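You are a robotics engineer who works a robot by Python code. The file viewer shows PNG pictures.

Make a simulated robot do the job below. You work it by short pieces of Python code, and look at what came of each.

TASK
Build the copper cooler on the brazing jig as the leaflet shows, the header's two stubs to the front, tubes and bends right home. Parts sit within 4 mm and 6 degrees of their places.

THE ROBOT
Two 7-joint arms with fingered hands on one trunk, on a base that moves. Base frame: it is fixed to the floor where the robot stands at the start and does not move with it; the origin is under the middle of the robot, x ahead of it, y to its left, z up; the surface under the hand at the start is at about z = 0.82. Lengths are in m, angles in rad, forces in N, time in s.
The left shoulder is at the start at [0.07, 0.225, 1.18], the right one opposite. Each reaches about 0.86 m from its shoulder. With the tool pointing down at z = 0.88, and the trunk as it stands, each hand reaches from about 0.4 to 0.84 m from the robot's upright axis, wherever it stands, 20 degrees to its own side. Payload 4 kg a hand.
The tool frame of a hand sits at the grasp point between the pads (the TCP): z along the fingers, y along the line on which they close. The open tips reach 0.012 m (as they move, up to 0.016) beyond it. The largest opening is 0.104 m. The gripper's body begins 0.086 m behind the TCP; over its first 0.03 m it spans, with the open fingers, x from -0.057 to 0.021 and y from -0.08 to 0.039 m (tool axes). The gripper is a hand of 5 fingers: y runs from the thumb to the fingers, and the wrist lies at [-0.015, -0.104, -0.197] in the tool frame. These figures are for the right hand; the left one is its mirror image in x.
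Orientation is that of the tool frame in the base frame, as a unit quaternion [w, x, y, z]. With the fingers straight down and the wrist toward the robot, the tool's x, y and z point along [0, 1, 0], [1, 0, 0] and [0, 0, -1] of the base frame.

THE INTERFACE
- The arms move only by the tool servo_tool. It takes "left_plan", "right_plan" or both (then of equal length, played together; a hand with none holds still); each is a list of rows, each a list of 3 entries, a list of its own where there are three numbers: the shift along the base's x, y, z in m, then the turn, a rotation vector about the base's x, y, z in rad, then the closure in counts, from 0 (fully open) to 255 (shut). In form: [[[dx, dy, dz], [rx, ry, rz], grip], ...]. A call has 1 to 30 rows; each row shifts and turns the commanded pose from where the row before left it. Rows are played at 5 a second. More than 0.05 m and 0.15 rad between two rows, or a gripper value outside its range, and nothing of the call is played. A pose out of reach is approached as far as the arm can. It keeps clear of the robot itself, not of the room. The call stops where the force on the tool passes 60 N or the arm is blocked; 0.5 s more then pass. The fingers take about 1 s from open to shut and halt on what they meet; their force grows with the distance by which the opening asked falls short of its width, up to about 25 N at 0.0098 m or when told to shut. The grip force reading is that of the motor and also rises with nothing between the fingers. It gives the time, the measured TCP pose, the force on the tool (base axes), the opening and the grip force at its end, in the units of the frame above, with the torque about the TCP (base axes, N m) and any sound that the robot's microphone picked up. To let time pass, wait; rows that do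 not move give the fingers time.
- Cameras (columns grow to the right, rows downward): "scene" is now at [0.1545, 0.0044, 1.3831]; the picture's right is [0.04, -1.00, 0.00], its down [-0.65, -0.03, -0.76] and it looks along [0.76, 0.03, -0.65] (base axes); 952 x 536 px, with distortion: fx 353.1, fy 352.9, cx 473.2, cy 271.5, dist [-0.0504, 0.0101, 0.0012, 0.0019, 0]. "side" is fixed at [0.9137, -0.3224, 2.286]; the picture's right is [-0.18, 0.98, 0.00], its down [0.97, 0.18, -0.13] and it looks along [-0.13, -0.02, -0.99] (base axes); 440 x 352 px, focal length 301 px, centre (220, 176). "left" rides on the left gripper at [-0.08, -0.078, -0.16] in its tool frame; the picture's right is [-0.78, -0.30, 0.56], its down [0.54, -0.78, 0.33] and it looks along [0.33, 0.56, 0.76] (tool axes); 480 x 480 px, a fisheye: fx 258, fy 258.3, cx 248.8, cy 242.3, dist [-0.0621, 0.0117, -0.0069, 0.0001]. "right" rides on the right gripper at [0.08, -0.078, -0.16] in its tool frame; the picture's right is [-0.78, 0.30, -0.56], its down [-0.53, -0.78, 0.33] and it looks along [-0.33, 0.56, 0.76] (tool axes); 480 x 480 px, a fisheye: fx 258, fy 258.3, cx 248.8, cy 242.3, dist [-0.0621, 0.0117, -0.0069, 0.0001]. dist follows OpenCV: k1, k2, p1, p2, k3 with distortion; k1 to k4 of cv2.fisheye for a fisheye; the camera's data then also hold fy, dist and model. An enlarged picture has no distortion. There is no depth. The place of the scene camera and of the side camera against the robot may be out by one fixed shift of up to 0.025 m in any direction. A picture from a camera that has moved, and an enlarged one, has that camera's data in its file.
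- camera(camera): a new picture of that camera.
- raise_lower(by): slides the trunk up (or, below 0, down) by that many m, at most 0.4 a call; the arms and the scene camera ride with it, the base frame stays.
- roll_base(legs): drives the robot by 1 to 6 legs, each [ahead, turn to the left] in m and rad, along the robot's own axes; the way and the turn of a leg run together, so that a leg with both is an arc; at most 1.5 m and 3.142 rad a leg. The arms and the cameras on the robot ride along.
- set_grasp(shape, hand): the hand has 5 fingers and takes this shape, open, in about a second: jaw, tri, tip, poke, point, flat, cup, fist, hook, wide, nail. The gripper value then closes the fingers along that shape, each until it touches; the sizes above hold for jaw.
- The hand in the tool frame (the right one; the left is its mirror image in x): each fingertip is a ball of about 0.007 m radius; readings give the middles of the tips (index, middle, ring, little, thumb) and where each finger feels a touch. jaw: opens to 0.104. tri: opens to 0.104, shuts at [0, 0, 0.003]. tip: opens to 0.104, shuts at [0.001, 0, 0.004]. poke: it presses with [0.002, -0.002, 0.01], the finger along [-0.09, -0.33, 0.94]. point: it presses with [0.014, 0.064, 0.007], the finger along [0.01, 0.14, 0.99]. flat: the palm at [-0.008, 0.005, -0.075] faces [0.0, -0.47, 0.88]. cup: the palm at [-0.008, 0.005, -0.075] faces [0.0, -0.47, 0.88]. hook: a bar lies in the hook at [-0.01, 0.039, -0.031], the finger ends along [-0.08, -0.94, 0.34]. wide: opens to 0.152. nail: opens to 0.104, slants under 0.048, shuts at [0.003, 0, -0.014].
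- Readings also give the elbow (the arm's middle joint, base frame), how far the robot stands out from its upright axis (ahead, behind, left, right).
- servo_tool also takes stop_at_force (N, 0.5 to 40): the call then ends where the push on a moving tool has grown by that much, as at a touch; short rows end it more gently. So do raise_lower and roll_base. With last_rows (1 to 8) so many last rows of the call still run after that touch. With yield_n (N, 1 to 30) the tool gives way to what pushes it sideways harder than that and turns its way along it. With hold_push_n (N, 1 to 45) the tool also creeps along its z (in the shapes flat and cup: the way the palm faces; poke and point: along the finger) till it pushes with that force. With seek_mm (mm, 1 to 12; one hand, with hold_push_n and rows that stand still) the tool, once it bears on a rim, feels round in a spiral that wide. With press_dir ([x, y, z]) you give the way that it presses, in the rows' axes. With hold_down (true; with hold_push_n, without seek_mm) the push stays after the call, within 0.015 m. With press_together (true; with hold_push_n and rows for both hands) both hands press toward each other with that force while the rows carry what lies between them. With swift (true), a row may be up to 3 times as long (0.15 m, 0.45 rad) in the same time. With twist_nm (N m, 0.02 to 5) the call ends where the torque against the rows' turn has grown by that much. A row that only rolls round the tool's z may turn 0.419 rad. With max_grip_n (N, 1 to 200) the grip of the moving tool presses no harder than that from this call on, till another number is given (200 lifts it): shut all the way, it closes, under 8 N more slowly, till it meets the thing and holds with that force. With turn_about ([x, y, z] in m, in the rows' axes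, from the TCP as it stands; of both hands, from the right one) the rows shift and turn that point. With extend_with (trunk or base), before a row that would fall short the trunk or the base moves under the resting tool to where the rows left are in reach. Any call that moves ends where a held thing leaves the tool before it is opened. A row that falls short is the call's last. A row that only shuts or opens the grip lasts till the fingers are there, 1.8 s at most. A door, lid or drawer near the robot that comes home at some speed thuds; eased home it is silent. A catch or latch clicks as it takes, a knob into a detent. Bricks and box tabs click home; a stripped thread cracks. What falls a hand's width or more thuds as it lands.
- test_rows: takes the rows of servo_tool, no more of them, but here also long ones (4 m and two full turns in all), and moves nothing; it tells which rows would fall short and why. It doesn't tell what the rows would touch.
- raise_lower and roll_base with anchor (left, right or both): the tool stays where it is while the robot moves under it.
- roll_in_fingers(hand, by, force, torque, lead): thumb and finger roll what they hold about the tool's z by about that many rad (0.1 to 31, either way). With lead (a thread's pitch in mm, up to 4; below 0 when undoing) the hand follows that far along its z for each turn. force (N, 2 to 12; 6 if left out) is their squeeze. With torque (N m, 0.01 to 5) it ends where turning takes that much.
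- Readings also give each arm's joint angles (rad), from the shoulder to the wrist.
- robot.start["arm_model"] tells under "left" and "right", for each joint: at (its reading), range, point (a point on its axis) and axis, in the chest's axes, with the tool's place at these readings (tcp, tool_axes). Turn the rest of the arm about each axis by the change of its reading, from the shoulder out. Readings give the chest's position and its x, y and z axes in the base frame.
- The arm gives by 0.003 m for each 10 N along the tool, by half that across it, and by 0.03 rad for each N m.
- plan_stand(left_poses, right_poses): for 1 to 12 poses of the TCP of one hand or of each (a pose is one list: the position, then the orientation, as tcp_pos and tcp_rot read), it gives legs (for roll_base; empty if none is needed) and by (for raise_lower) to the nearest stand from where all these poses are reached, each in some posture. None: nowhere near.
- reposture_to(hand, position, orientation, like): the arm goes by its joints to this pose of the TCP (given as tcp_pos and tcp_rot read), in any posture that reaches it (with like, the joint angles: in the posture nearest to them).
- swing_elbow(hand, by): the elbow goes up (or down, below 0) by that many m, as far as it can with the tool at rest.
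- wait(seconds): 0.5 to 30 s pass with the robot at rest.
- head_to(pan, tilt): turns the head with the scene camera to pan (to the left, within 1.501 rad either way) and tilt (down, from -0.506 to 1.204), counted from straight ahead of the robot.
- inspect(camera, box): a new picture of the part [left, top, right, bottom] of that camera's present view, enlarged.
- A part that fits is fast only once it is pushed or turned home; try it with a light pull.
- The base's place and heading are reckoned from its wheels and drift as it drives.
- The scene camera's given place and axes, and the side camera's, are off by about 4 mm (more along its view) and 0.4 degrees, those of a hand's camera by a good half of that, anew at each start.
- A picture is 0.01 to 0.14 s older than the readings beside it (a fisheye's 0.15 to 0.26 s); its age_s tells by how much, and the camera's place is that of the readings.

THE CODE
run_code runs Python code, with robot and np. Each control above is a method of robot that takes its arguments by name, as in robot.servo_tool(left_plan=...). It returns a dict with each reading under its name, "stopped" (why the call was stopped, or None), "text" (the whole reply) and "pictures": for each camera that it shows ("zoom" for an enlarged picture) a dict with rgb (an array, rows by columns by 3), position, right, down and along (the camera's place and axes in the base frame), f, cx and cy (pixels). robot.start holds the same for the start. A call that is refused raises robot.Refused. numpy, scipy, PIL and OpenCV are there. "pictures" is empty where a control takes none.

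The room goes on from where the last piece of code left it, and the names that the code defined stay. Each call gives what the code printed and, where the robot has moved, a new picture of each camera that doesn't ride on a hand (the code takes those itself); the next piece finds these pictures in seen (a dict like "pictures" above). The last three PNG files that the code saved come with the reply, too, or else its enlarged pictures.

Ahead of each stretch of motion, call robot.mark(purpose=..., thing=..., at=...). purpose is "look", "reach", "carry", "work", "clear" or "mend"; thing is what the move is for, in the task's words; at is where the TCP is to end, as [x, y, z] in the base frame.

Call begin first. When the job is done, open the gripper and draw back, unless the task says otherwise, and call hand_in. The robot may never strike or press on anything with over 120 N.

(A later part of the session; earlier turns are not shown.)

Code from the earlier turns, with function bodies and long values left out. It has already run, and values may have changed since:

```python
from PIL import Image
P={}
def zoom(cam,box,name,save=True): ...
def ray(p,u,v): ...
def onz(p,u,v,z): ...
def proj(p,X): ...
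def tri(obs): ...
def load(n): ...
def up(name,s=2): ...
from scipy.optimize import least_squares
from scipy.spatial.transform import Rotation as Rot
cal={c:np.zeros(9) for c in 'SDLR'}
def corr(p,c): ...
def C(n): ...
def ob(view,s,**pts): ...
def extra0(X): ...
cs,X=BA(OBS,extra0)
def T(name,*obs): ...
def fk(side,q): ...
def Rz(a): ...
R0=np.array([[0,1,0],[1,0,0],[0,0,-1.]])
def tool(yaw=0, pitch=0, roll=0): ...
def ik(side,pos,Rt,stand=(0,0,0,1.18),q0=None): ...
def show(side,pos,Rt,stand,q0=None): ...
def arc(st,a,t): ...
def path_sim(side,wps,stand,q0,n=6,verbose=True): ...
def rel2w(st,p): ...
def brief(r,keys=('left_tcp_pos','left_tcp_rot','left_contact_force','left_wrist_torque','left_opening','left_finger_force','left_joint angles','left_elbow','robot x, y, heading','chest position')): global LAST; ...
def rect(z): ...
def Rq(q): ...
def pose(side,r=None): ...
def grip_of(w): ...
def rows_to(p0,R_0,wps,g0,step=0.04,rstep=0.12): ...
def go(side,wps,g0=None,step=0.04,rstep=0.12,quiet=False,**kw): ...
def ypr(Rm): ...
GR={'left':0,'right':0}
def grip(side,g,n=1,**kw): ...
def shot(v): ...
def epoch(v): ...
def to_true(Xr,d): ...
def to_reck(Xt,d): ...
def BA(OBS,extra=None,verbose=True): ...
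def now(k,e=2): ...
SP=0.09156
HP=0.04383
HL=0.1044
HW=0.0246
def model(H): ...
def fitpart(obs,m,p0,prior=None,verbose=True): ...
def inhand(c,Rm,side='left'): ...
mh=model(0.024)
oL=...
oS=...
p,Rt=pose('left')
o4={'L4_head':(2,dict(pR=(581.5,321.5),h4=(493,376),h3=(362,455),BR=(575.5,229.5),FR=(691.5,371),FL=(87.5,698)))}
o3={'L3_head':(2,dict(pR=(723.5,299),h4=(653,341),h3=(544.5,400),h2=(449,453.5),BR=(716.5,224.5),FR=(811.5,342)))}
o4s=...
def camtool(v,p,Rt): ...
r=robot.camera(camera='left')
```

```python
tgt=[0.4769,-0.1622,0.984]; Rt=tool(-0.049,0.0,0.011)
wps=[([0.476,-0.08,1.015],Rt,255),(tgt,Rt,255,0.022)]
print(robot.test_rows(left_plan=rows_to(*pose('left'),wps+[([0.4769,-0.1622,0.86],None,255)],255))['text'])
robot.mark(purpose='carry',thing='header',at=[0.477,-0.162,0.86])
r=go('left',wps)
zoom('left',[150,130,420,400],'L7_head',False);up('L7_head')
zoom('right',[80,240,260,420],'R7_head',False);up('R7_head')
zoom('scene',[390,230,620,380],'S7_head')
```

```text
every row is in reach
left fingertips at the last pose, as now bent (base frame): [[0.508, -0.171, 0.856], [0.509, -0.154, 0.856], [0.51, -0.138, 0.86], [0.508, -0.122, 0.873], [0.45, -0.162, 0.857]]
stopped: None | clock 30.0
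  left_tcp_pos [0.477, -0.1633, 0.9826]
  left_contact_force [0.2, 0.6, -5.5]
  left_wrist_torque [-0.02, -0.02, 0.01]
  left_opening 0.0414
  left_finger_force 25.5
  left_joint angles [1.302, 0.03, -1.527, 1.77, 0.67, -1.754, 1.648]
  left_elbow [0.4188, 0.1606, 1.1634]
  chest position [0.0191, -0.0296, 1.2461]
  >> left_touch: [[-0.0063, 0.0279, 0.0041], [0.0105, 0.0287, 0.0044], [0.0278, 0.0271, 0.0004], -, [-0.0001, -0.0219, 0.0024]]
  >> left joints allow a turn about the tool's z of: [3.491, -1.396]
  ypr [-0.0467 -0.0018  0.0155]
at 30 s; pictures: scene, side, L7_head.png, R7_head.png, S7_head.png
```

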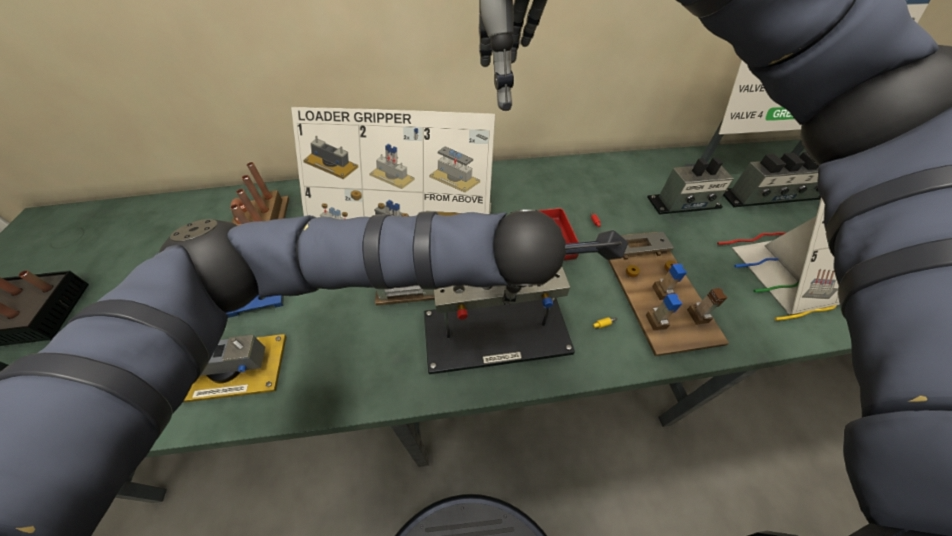

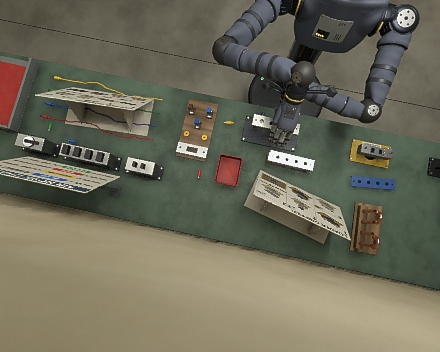

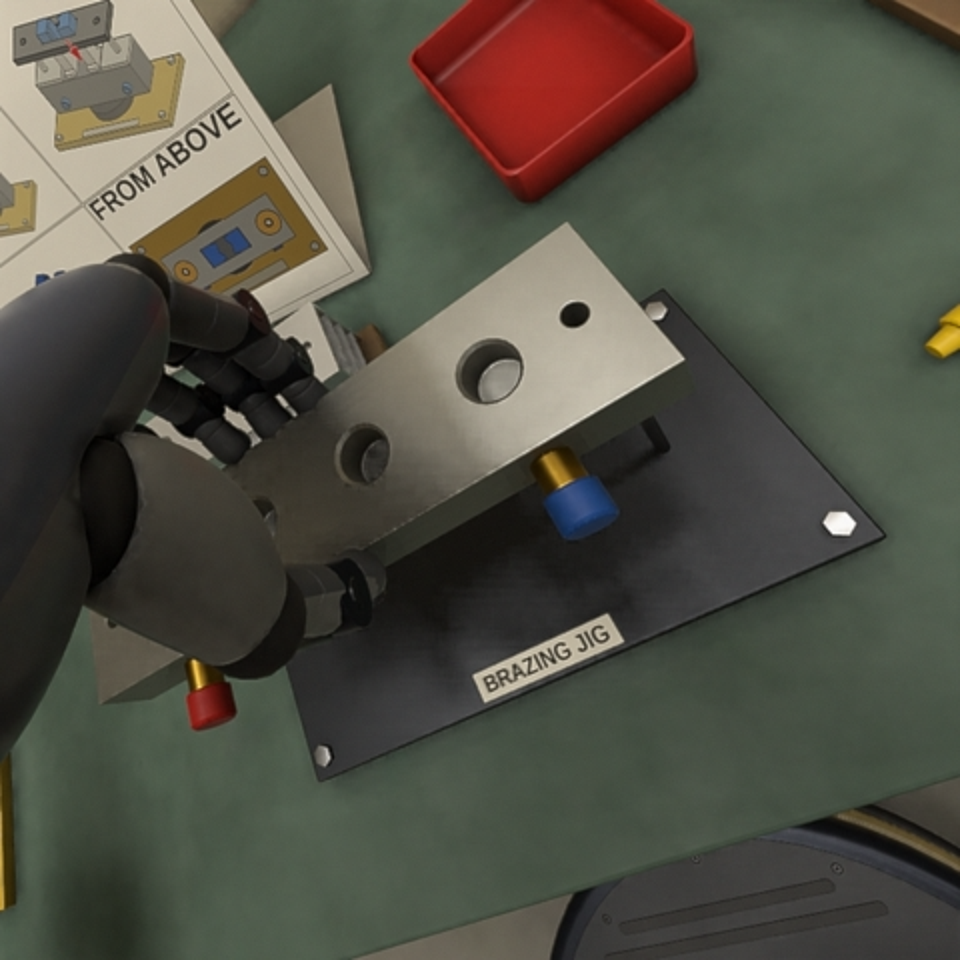

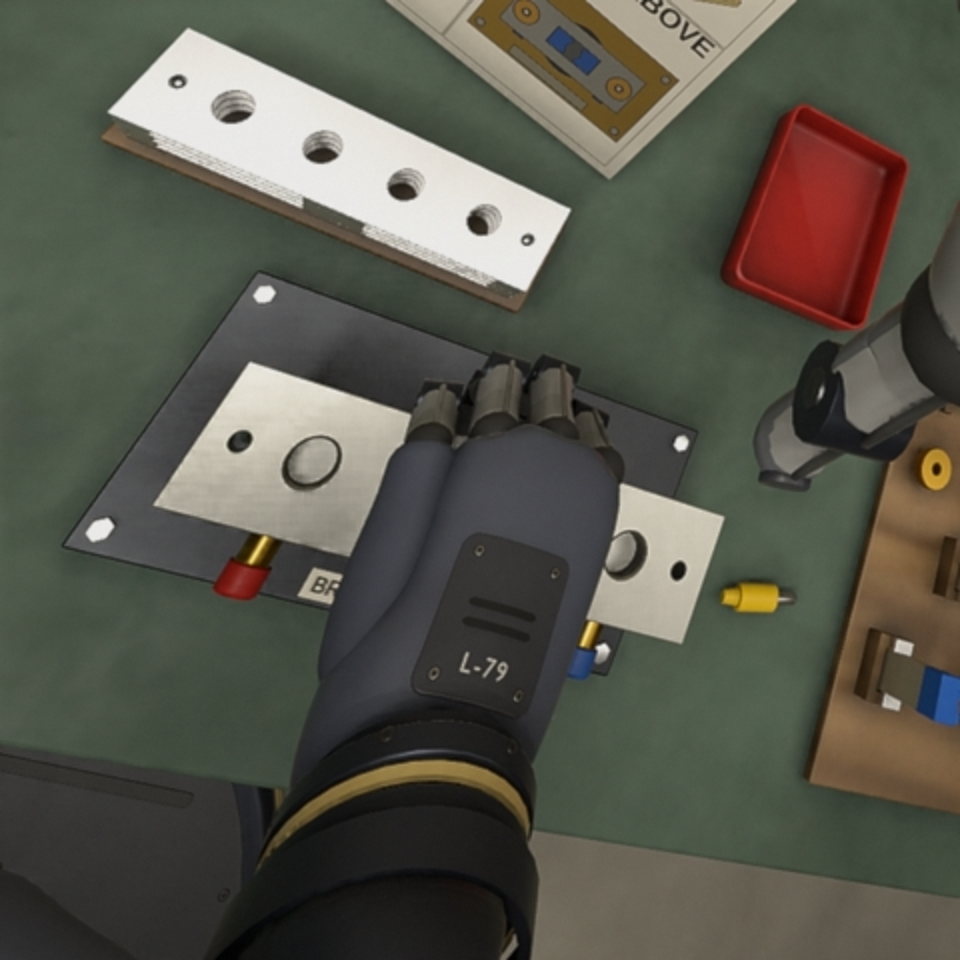

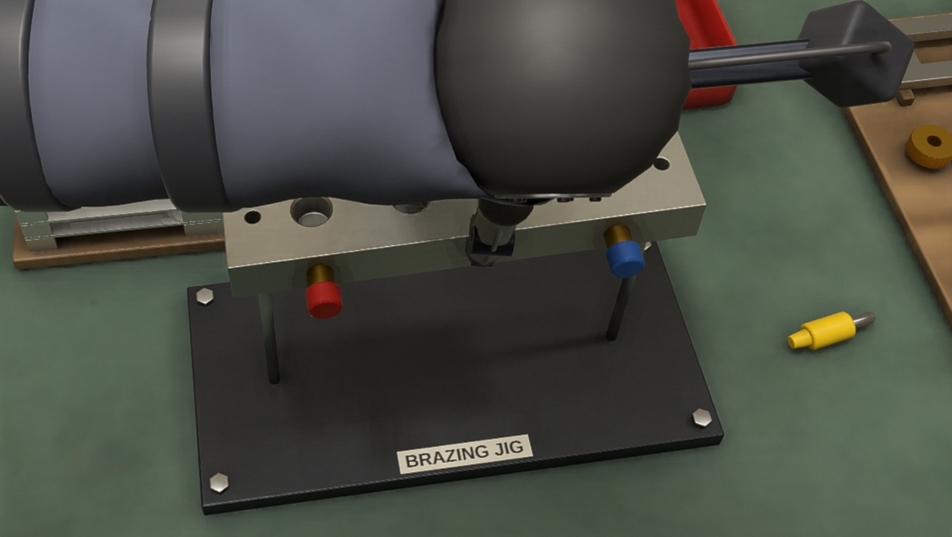

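```python
def joint(obs,m,p0,e=2,prior=None,verbose=True,W=None):
    """obs: {view:(scale,{partkey:(u,v)},{worldkey:(u,v)})}"""
    shots=sorted({shot(v) for v in obs})
    def wp(k): return W[k] if (W and k in W) else now(k,e)
    def res(x,det=False):
        Rm=Rot.from_rotvec(x[3:6]).as_matrix(); r=[];D={}
        nz=dict(zip(shots,x[6:].reshape(-1,6)))
        for v,(s,pts,wpts) in obs.items():
            c=cal[v[0]].copy(); c[:6]+=nz[shot(v)]
            Y=[x[:3]+Rm@m[k] for k in pts]+[wp(k) for k in wpts]
            er=proj(corr(P[v],c),Y)-np.array(list(pts.values())+list(wpts.values()))/s
            r.append(er.ravel()/0.5); ks=list(pts)+list(wpts); D[v]='%.2f %s %.1f'%(np.sqrt((er**2).mean()),ks[np.argmax(np.abs(er).max(1))],np.abs(er).max())
        r.append((x[6:].reshape(-1,6)/np.array([.002]*3+[.001]*3)).ravel())
        if prior is not None: r.append(prior(x))
        return (D,nz) if det else np.concatenate(r)
    s=least_squares(res,np.r_[p0,0,0,0,np.zeros(6*len(shots))],x_scale=0.001,loss='soft_l1',f_scale=2)
    Rm=Rot.from_rotvec(s.x[3:6]).as_matrix(); D,nz=res(s.x,True)
    global LASTNZ; LASTNZ=nz
    if verbose: print('centre',s.x[:3],'rotvec',s.x[3:6],D)
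    return s.x[:3],Rm
def report(c,Rm,m,e=2):
    for a in 'LR':
        h=c+Rm@m['p'+a+'b']; t=(now('tip'+a,e)+now('base'+a,e))/2
        print(' pin',a,'hole-pin mm',np.round((h-t)[:2]*1000,2),'gap to tip %.1f'%((h[2]-now('tip'+a,e)[2])*1000))
o={'L7_head':(2,dict(pR=(574,314),h4=(489.5,371),h3=(362.5,454),BR=(567,223),FR=(684,358),FL=(100,705)),dict(bBR=(656.5,311),bFR=(839.5,523),bFL=(322.5,755.5),baseR=(661,446))),
   'R7_head':(2,dict(pL=(239.5,441),pR=(678.5,571),h1=(312,462),BL=(249,362),FL=(154,505),BR=(724,517),FR=(682,643)),dict(bBL=(264,294),bFL=(100,529.5),bBR=(681.5,443),fpL=(178,81.5),fpR=(527.5,240),f1=(233.5,106),f2=(322.5,146),f3=(406,184),f4=(484,219))),
   'S7_head':(1,dict(pL=(252.5,217),pR=(661.5,163),FL=(228,267),FR=(705,205),FRb=(697,235),FLb=(232,297)),dict(bBL=(204.5,296),bFL=(219,481.5),bFR=(702,417),baseL=(274,380),baseR=(611,336)))}
for sub in (['L7_head'],['R7_head'],list(o)):
    c,Rm=joint({k:o[k] for k in sub},mh,[0.48,-0.157,0.98]); report(c,Rm,mh)
print(LASTNZ)
```

```text
centre [ 0.4794 -0.1546  0.9849] rotvec [-0.0123  0.0146 -0.0171] {'L7_head': '0.38 baseR 1.3'}
 pin L hole-pin mm [-1.07  1.82] gap to tip 17.9
 pin R hole-pin mm [0.37 1.75] gap to tip 13.3
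centre [ 0.4792 -0.1557  0.983 ] rotvec [-0.0403 -0.0045 -0.0218] {'R7_head': '0.23 bBR 0.5'}
 pin L hole-pin mm [-0.37 -0.05] gap to tip 13.5
 pin R hole-pin mm [0.17 0.03] gap to tip 14.0
centre [ 0.4794 -0.1553  0.9857] rotvec [-0.0173  0.0076 -0.0229] {'L7_head': '0.49 bBR 1.2', 'R7_head': '0.34 FL 1.3', 'S7_head': '0.61 FR 1.5'}
 pin L hole-pin mm [-0.34  0.94] gap to tip 18.3
 pin R hole-pin mm [0.04 0.9 ] gap to tip 14.6
{'L7': array([ 0.0009, -0.0019,  0.0029, -0.0002, -0.0017, -0.0001]), 'R7': array([ 0.0013,  0.0019,  0.0003, -0.0008, -0.0008,  0.0012]), 'S7': array([ 0.0002, -0.0002,  0.0006,  0.0001,  0.0003,  0.0002])}
at 30 s; pictures: none, as the robot has not moved
```

```python
def rel(side,rows,**kw):
    rr=[[list(map(float,a)),list(map(float,b)),int(GR[side] if g is None else g)] for a,b,g in rows]
    r=robot.servo_tool(**{side+'_plan':rr},**kw); GR[side]=rr[-1][2]
    brief(r,[side+'_'+k for k in('tcp_pos','contact_force','wrist_torque','opening')]); print('  ypr',ypr(pose(side)[1])); return r
Z=[0,0,0]
r=rel('left',[([0.0001,-0.0013,-0.005],[0.017,-0.005,-0.001],None)]+[([0,0,-0.005],Z,None)]*9,stop_at_force=4)
zoom('left',[150,130,420,400],'L8_head',False);up('L8_head')
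```

```text
stopped: None | clock 32.5
  left_tcp_pos [0.4775, -0.164, 0.9335]
  left_contact_force [-1.7, -0.2, -3.7]
  left_wrist_torque [0.05, 0.01, 0.0]
  left_opening 0.0411
  >> left_touch: [[-0.0057, 0.0282, 0.004], [0.01, 0.0263, 0.0044], [0.0275, 0.0261, 0.0014], -, [0.0, -0.0226, 0.0025]]
  >> left joints allow a turn about the tool's z of: [3.142, -1.222]
  ypr [-0.044   0.0065  0.027 ]
at 33 s; pictures: scene, side, L8_head.png
```

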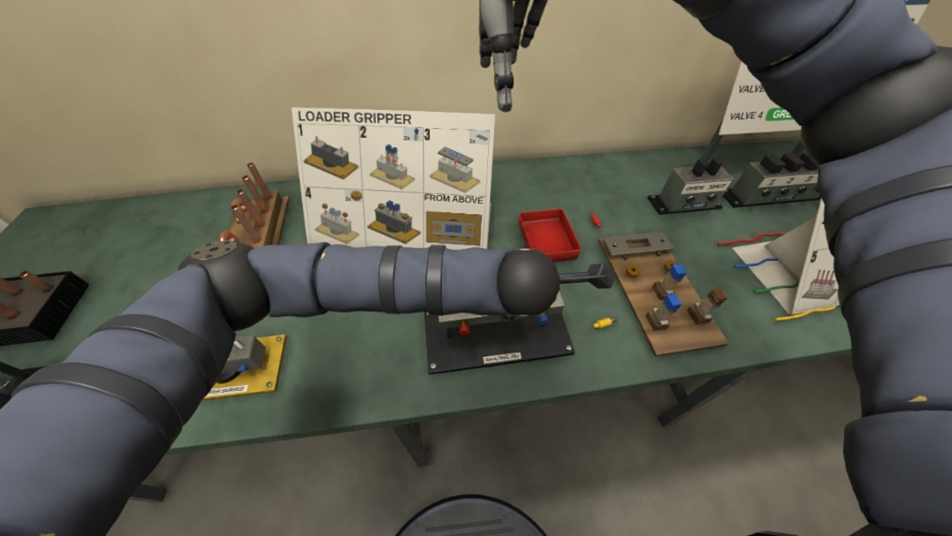

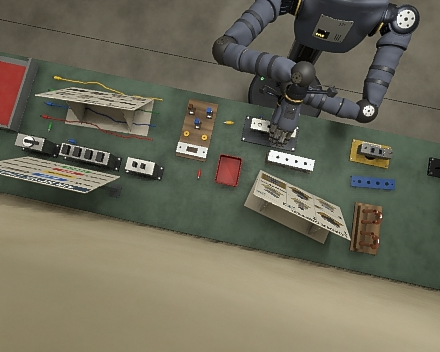

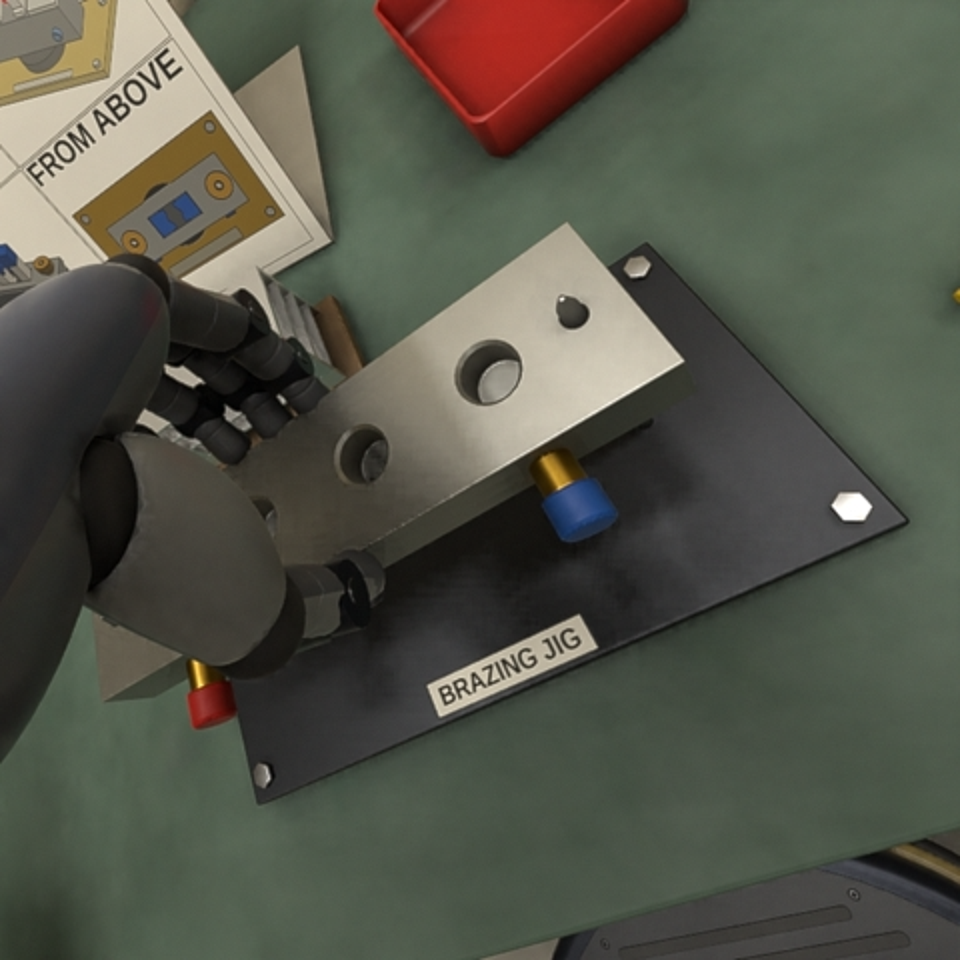

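```python
r=rel('left',[([-0.0004,0,-0.005],[0,0.003,0],None)]+[([0,0,-0.005],Z,None)]*15,stop_at_force=7)
zoom('left',[150,130,420,400],'L9_head',False);up('L9_head')
```

```text
stopped: None | clock 36.1
  left_tcp_pos [0.4759, -0.1642, 0.857]
  left_contact_force [0.6, -0.7, -0.8]
  left_wrist_torque [0.08, -0.09, -0.01]
  left_opening 0.0416
  >> left_touch: [[-0.0055, 0.028, 0.0042], [0.0103, 0.0273, 0.0037], [0.0272, 0.0268, 0.0014], -, [0.0004, -0.0224, 0.0024]]
  >> left joints allow a turn about the tool's z of: [1.222, -1.047]
  ypr [-0.0496  0.0034  0.0326]
at 36 s; pictures: scene, side, L9_head.png
```

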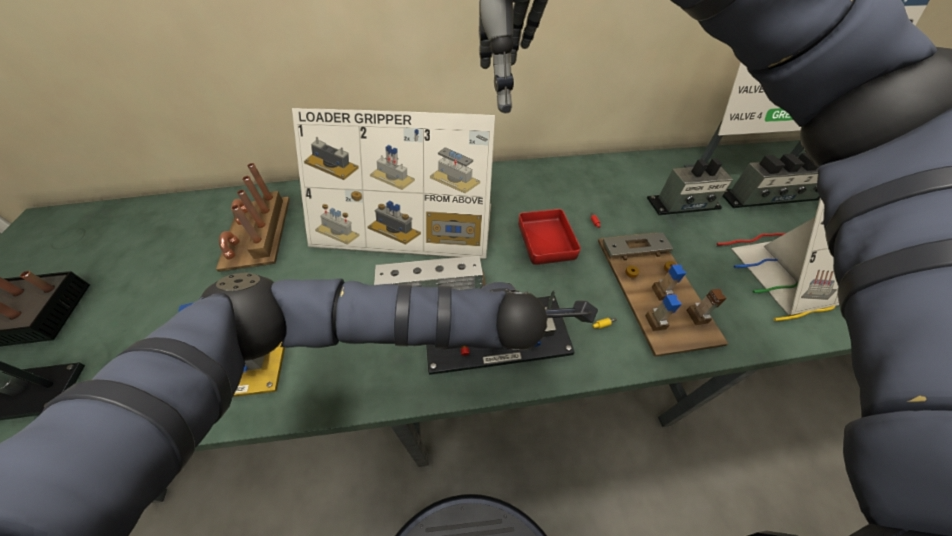

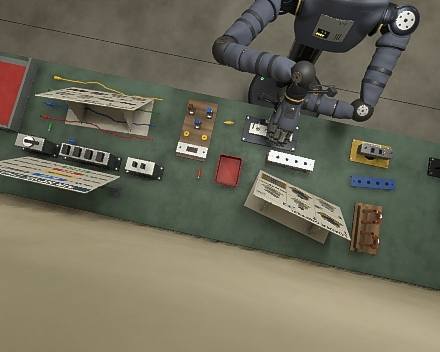

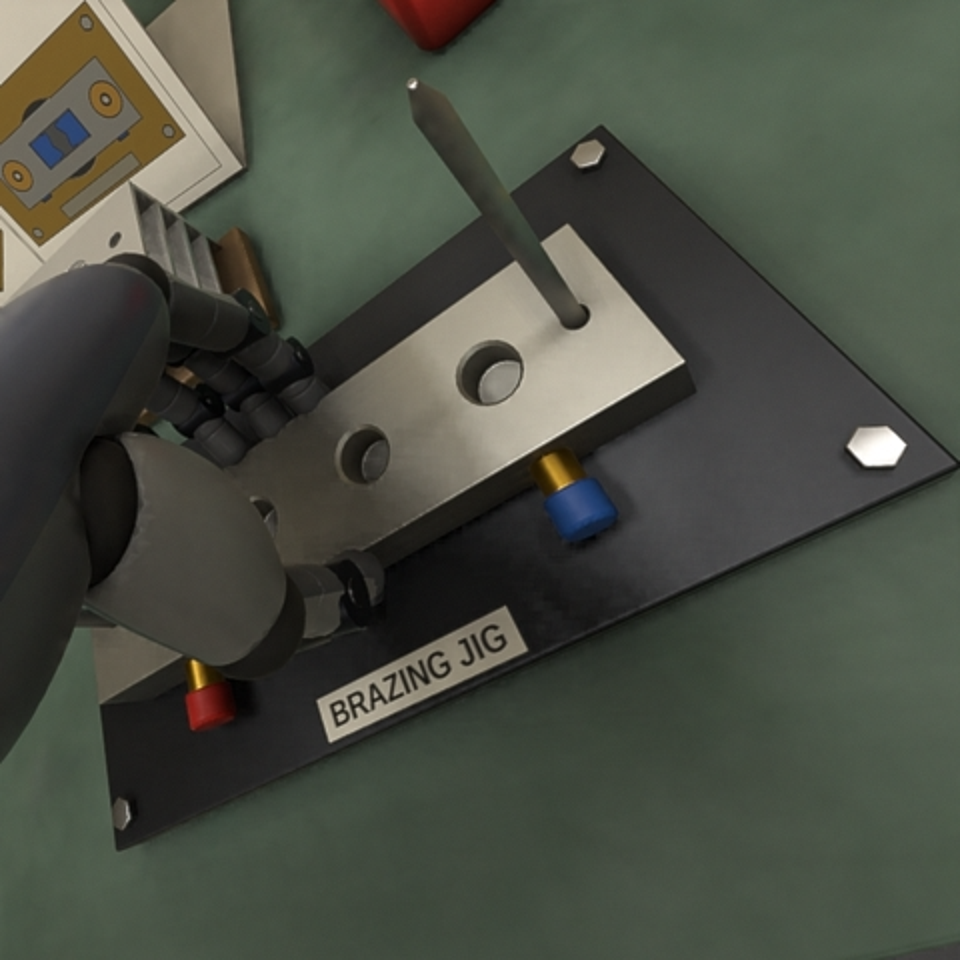

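```python
def on_vplane(p,u,v,a,b):
    o,d=ray(p,u,v); n=np.cross(b-a,[0,0,1.]); n/=np.linalg.norm(n); return o+d*((a-o)@n)/(d@n)
a,b=now('fFL'),now('fFR'); mid=(a+b)/2; ex=(a-b)/np.linalg.norm(a-b)
def fp(view,s,u,v):
    Y=on_vplane(C(view),u/s,v/s,a,b); return np.round([(Y-mid)@ex,Y[2]],4)
for uv in [(112,554),(107,631),(158,609),(168,532),(450,397),(410,497),(542,440),(607,323)]: print(uv,fp('L6_jig',2,*uv))
im=Image.fromarray(P['S6_jig']['rgb'][170:340,0:350]).resize((1400,680),Image.BICUBIC); im.save('a.png')
im=Image.fromarray(P['L6_jig']['rgb'][140:330,0:330]).resize((1320,760),Image.BICUBIC); im.save('b.png')
```

```text
(112, 554) [0.1046 0.8903]
(107, 631) [0.1047 0.8387]
(158, 609) [0.0887 0.8384]
(168, 532) [0.0888 0.8878]
(450, 397) [0.0193 0.8899]
(410, 497) [0.0178 0.8393]
(542, 440) [-0.0151  0.8386]
(607, 323) [-0.0141  0.8903]
at 36 s; pictures: a.png, b.png
```

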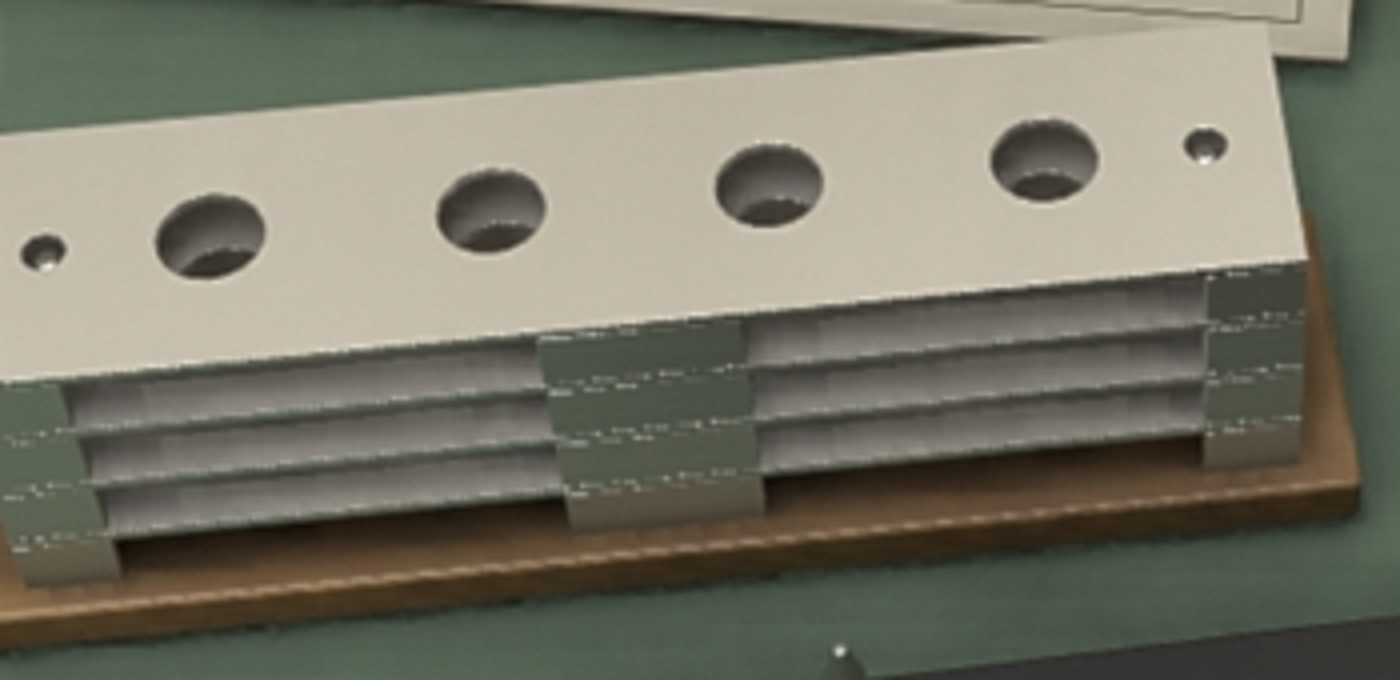

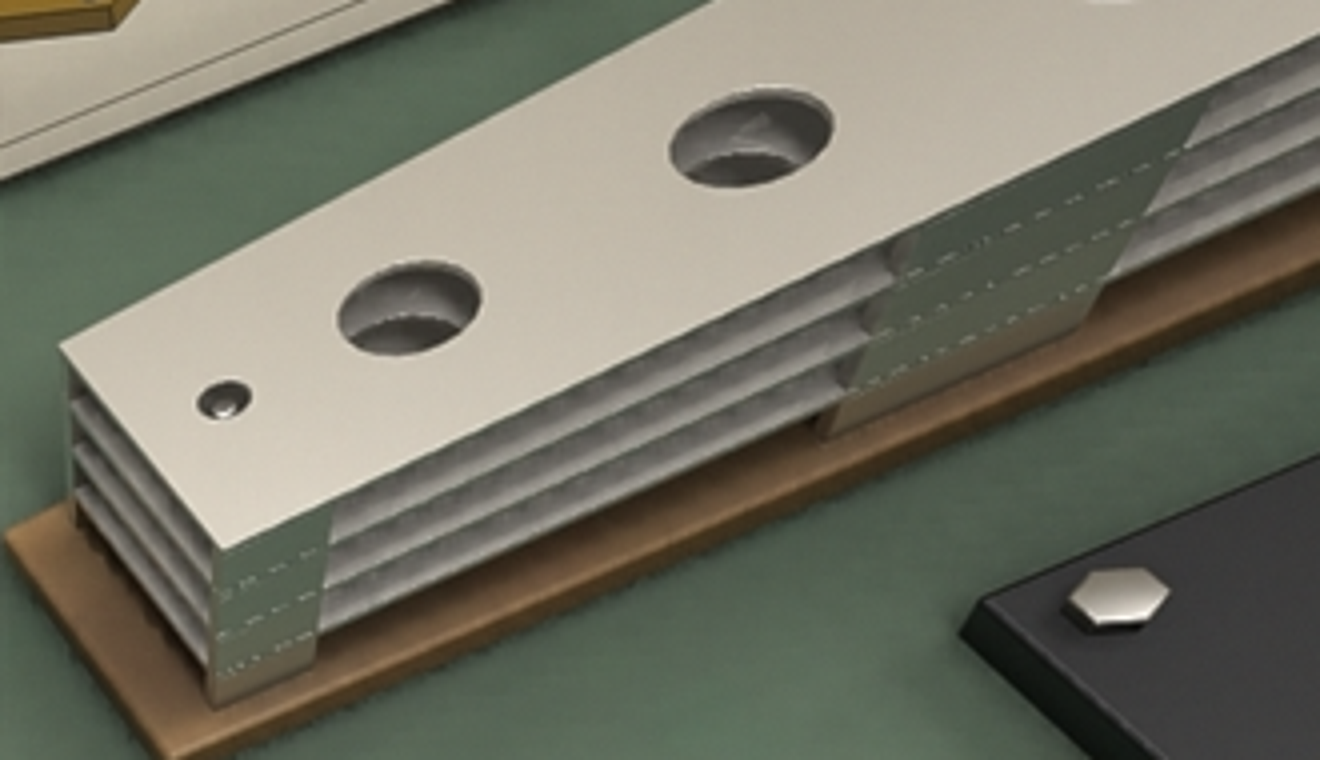

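```python
robot.mark(purpose='clear',thing='header',at=[0.476,-0.164,0.965])
r=robot.set_grasp(shape='tri',hand='left'); GR['left']=0; brief(r,('left_tcp_pos','left_opening','left_fingertips','left_contact_force'))
fc=(now('fpL')+now('fpR'))/2; fy=np.arctan2(-(now('fpL')-now('fpR'))[0],(now('fpL')-now('fpR'))[1]); print(fc,fy)
robot.mark(purpose='reach',thing='fin',at=[fc[0],fc[1]-0.002,0.889])
r=go('left',[([0.478,-0.163,0.94],tool(fy),20),([0.50,-0.14,0.975],None,40),([0.585,-0.06,0.965],None,70),([fc[0]-0.001,fc[1]-0.002,0.925],None,75,0.025)])
print(r['left_fingertips'])
zoom('left',[150,130,420,400],'L10_fin',False);up('L10_fin')
zoom('scene',[415,282,585,378],'S10_jig')
```

```text
stopped: None | clock 37.0
  left_tcp_pos [0.4755, -0.1642, 0.8545]
  left_opening 0.0961
  left_fingertips [[-0.0095, 0.0596, 0.0035], [0.0094, 0.0582, 0.004], [0.026, -0.0069, -0.0512], [0.0352, -0.0092, -0.0588], [0.0001, -0.0552, 0.0032]]
  left_contact_force [-1.2, 0.9, 0.9]
[ 0.605  -0.0434  0.8903] -0.04750682402478297
stopped: None | clock 39.6
  left_tcp_pos [0.6055, -0.0456, 0.9241]
  left_contact_force [-1.0, -0.4, -0.8]
  left_wrist_torque [0.01, 0.0, 0.03]
  left_opening 0.0753
  left_finger_force 0.1
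  left_joint angles [1.265, 0.361, -1.553, 1.62, 0.646, -1.342, 1.388]
  left_elbow [0.4097, 0.2667, 1.1509]
  chest position [0.0187, -0.0272, 1.2454]
  >> left joints allow a turn about the tool's z of: [2.443, -1.92]
  ypr [-0.0453 -0.0001  0.0028]
[[-0.009, 0.0439, 0.0042], [0.0084, 0.0442, 0.0039], [0.025, -0.0067, -0.0554], [0.036, -0.0081, -0.0617], [0.0001, -0.0434, 0.0046]]
at 40 s; pictures: scene, side, L10_fin.png, S10_jig.png
```

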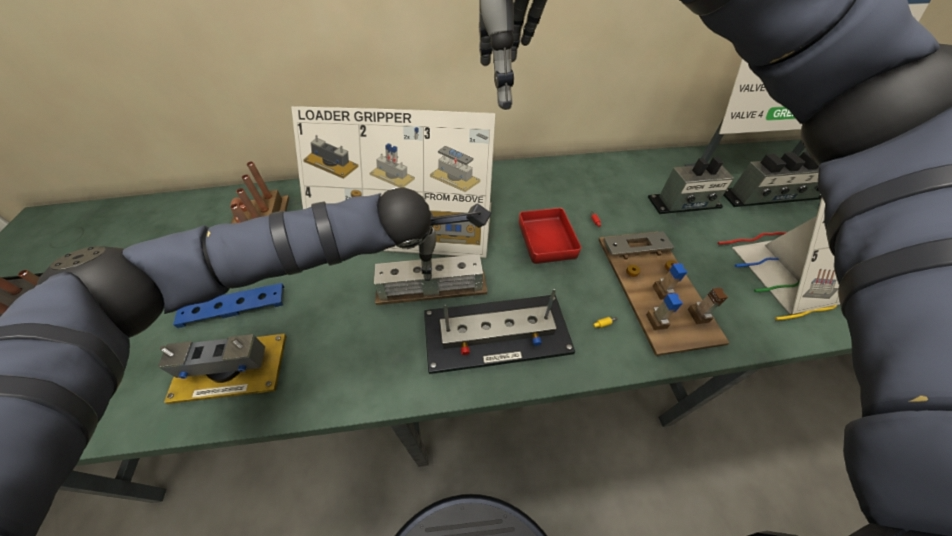

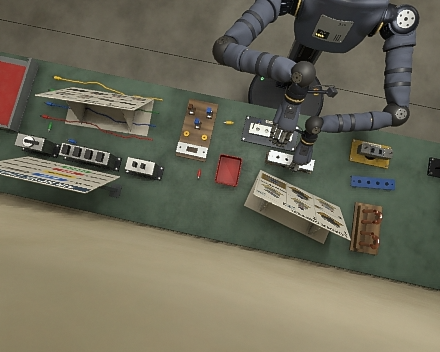

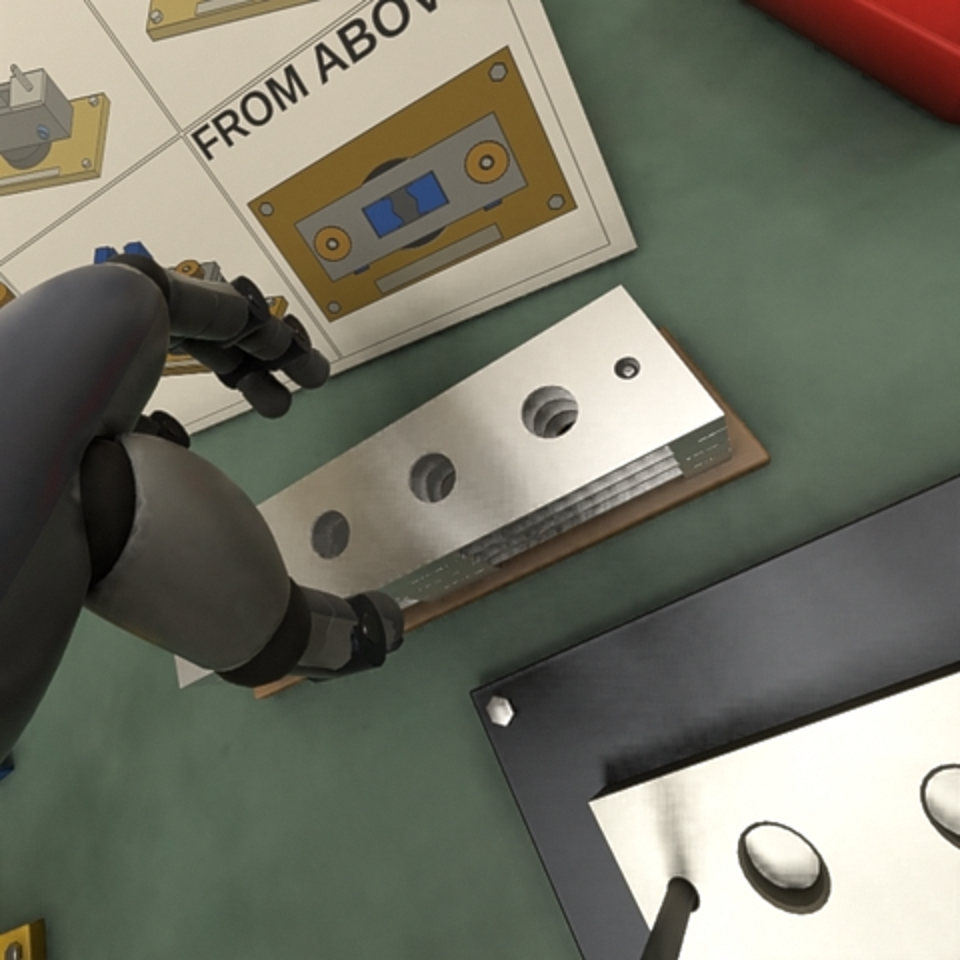

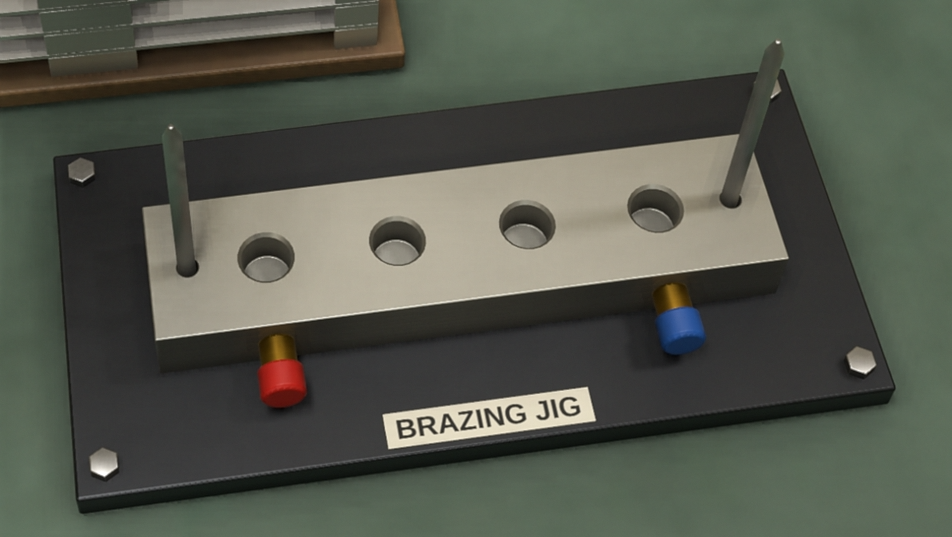

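```python
mf=model(0.002)
o={'L10_fin':(2,dict(pR=(627,368),h4=(550,411.5),h3=(433,477),h2=(330,534.5),BR=(621.5,285),FR=(724,414),FL=(180,687.5)))}
c,Rm=fitpart(o,mf,fc); print(fc,fy)
MT=np.array([-0.0812,-0.0776,-0.160]); MR=np.array([[-0.7762,0.5348,0.3338],[-0.2964,-0.777,0.5555],[0.5564,0.3322,0.7616]])
def toolfromcam(v):
    q=P[v]; M=np.stack([q['right'],q['down'],q['along']],1); Rt=M@np.linalg.inv(MR); U,_,Vt=np.linalg.svd(Rt); Rt=U@Vt
    return q['position']-Rt@MT,Rt
p,Rt=toolfromcam('L10_fin'); print(p,ypr(Rt),pose('left')[0])
```

```text
centre [ 0.6061 -0.0438  0.8879] rotvec [ 0.0051 -0.02   -0.0448] rms 0.19 max 0.35
[ 0.605  -0.0434  0.8903] -0.04750682402478297
[ 0.6052 -0.045   0.9251] [-0.045  -0.0004  0.0008] [ 0.6055 -0.0456  0.9241]
at 40 s; pictures: none, as the robot has not moved
```

```python
r=rel('left',[([0.0003,0.0016,-0.018],[0,0,-0.002],85),([0,0,-0.012],Z,92),([0,0,-0.007],Z,98)])
r=grip('left',255,max_grip_n=14)
zoom('left',[150,130,420,400],'L11_fin',False);up('L11_fin')
zoom('scene',[370,235,490,310],'S11_fin')
```

```text
stopped: None | clock 40.7
  left_tcp_pos [0.6055, -0.0436, 0.8876]
  left_contact_force [0.3, 0.0, 0.5]
  left_wrist_torque [0.01, -0.01, 0.0]
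  left_opening 0.0642
  >> left joints allow a turn about the tool's z of: [2.443, -1.745]
  ypr [-0.0453 -0.0001  0.0028]
stopped: None | clock 42.0
  left_tcp_pos [0.6062, -0.0435, 0.8875]
  left_contact_force [-0.4, 0.4, 0.4]
  left_wrist_torque [-0.01, 0.03, 0.03]
  left_opening 0.0452
  left_finger_force 13.9
  left_fingertips [[-0.0082, 0.0287, 0.0047], [0.0096, 0.0283, 0.0042], [0.0245, -0.0071, -0.0573], [0.0355, -0.0077, -0.063], [-0.0005, -0.0313, 0.0031]]
  >> left_mean force: [-0.04, -0.21, -0.03]
  >> left_touch: [[-0.008, 0.0234, 0.0041], [0.009, 0.0232, 0.0035], -, -, [-0.0007, -0.0253, 0.0032]]
  >> right_mean force: [0.22, 0.15, 0.0]
  >> left joints allow a turn about the tool's z of: [2.443, -1.745]
  ypr [-0.0453 -0.0001  0.0028]
at 42 s; pictures: scene, side, L11_fin.png, S11_fin.png
```

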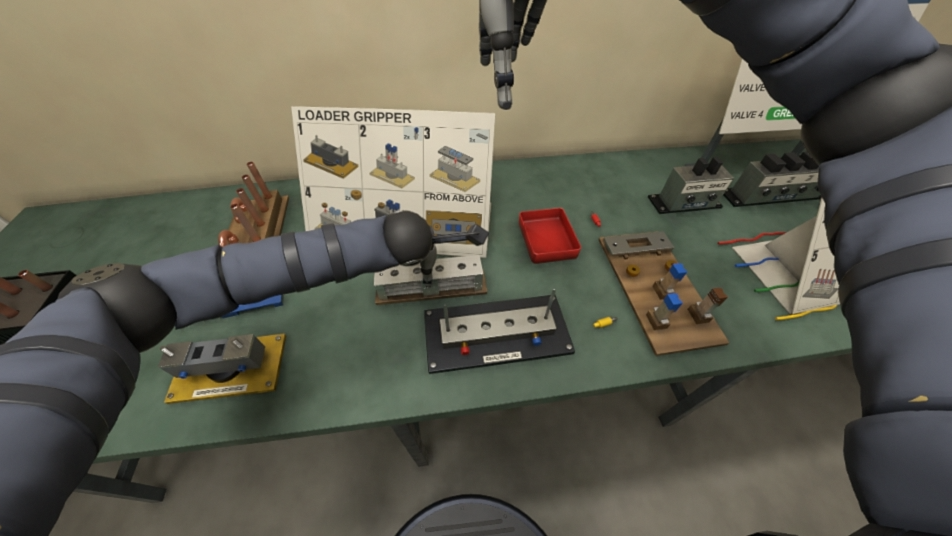

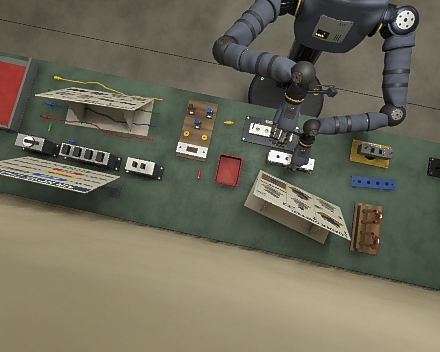

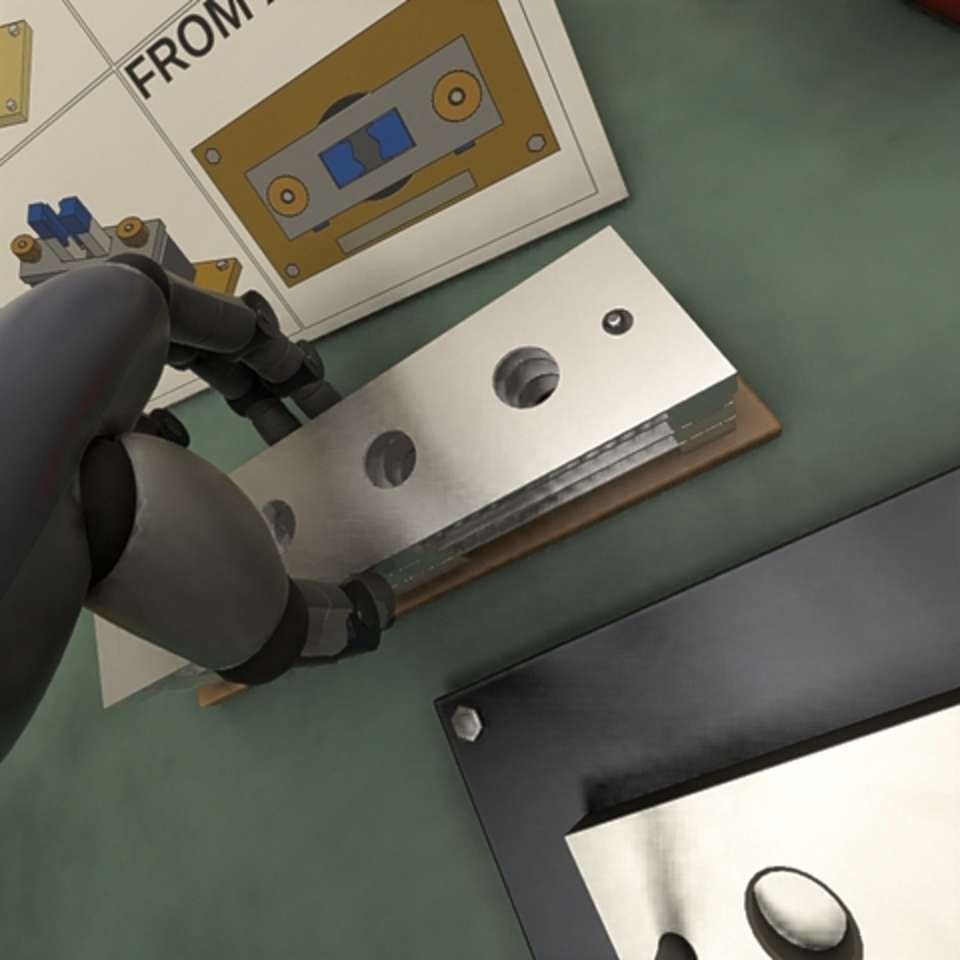

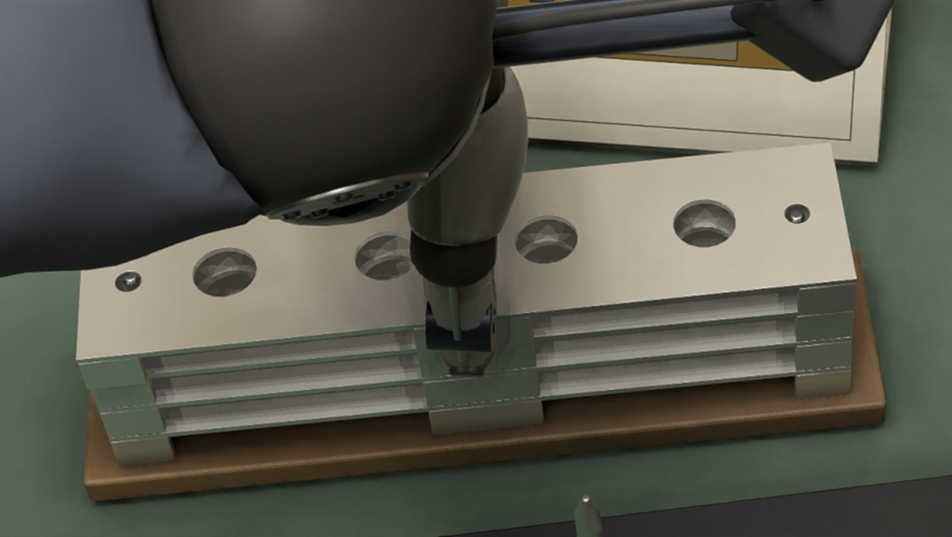

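```python
robot.mark(purpose='carry',thing='fin',at=[0.48,-0.158,0.871])
p,Rt=pose('left')
r=go('left',[(p+[0,0,0.016],None,255,0.008),(p+[-0.005,-0.01,0.06],None,255,0.025),([0.56,-0.10,0.982],tool(-0.03),255),([0.4797,-0.158,0.969],tool(-0.025),255,0.03)])
def views(n,tag,rbox=[80,240,260,420],sbox=[390,230,620,380]):
    zoom('left',[150,130,420,400],'L%d_%s'%(n,tag),False);up('L%d_%s'%(n,tag))
    zoom('right',rbox,'R%d_%s'%(n,tag),False);up('R%d_%s'%(n,tag))
    zoom('scene',sbox,'S%d_%s'%(n,tag))
views(12,'fin',sbox=[370,230,620,380])
```

```text
stopped: None | clock 44.6
  left_tcp_pos [0.4789, -0.1584, 0.9705]
  left_contact_force [1.4, -0.3, -0.5]
  left_wrist_torque [-0.01, 0.02, -0.01]
  left_opening 0.0436
  left_finger_force 14.0
  left_joint angles [1.285, 0.051, -1.552, 1.777, 0.646, -1.724, 1.684]
  left_elbow [0.4186, 0.1687, 1.1564]
  chest position [0.0188, -0.0273, 1.2457]
  >> left_touch: [[-0.0076, 0.0244, 0.0039], [0.0093, 0.0233, 0.0035], -, -, [-0.0001, -0.0264, 0.0026]]
  >> left joints allow a turn about the tool's z of: [3.491, -1.571]
  ypr [-0.0268  0.0015 -0.007 ]
at 45 s; pictures: scene, side, L12_fin.png, R12_fin.png, S12_fin.png
```

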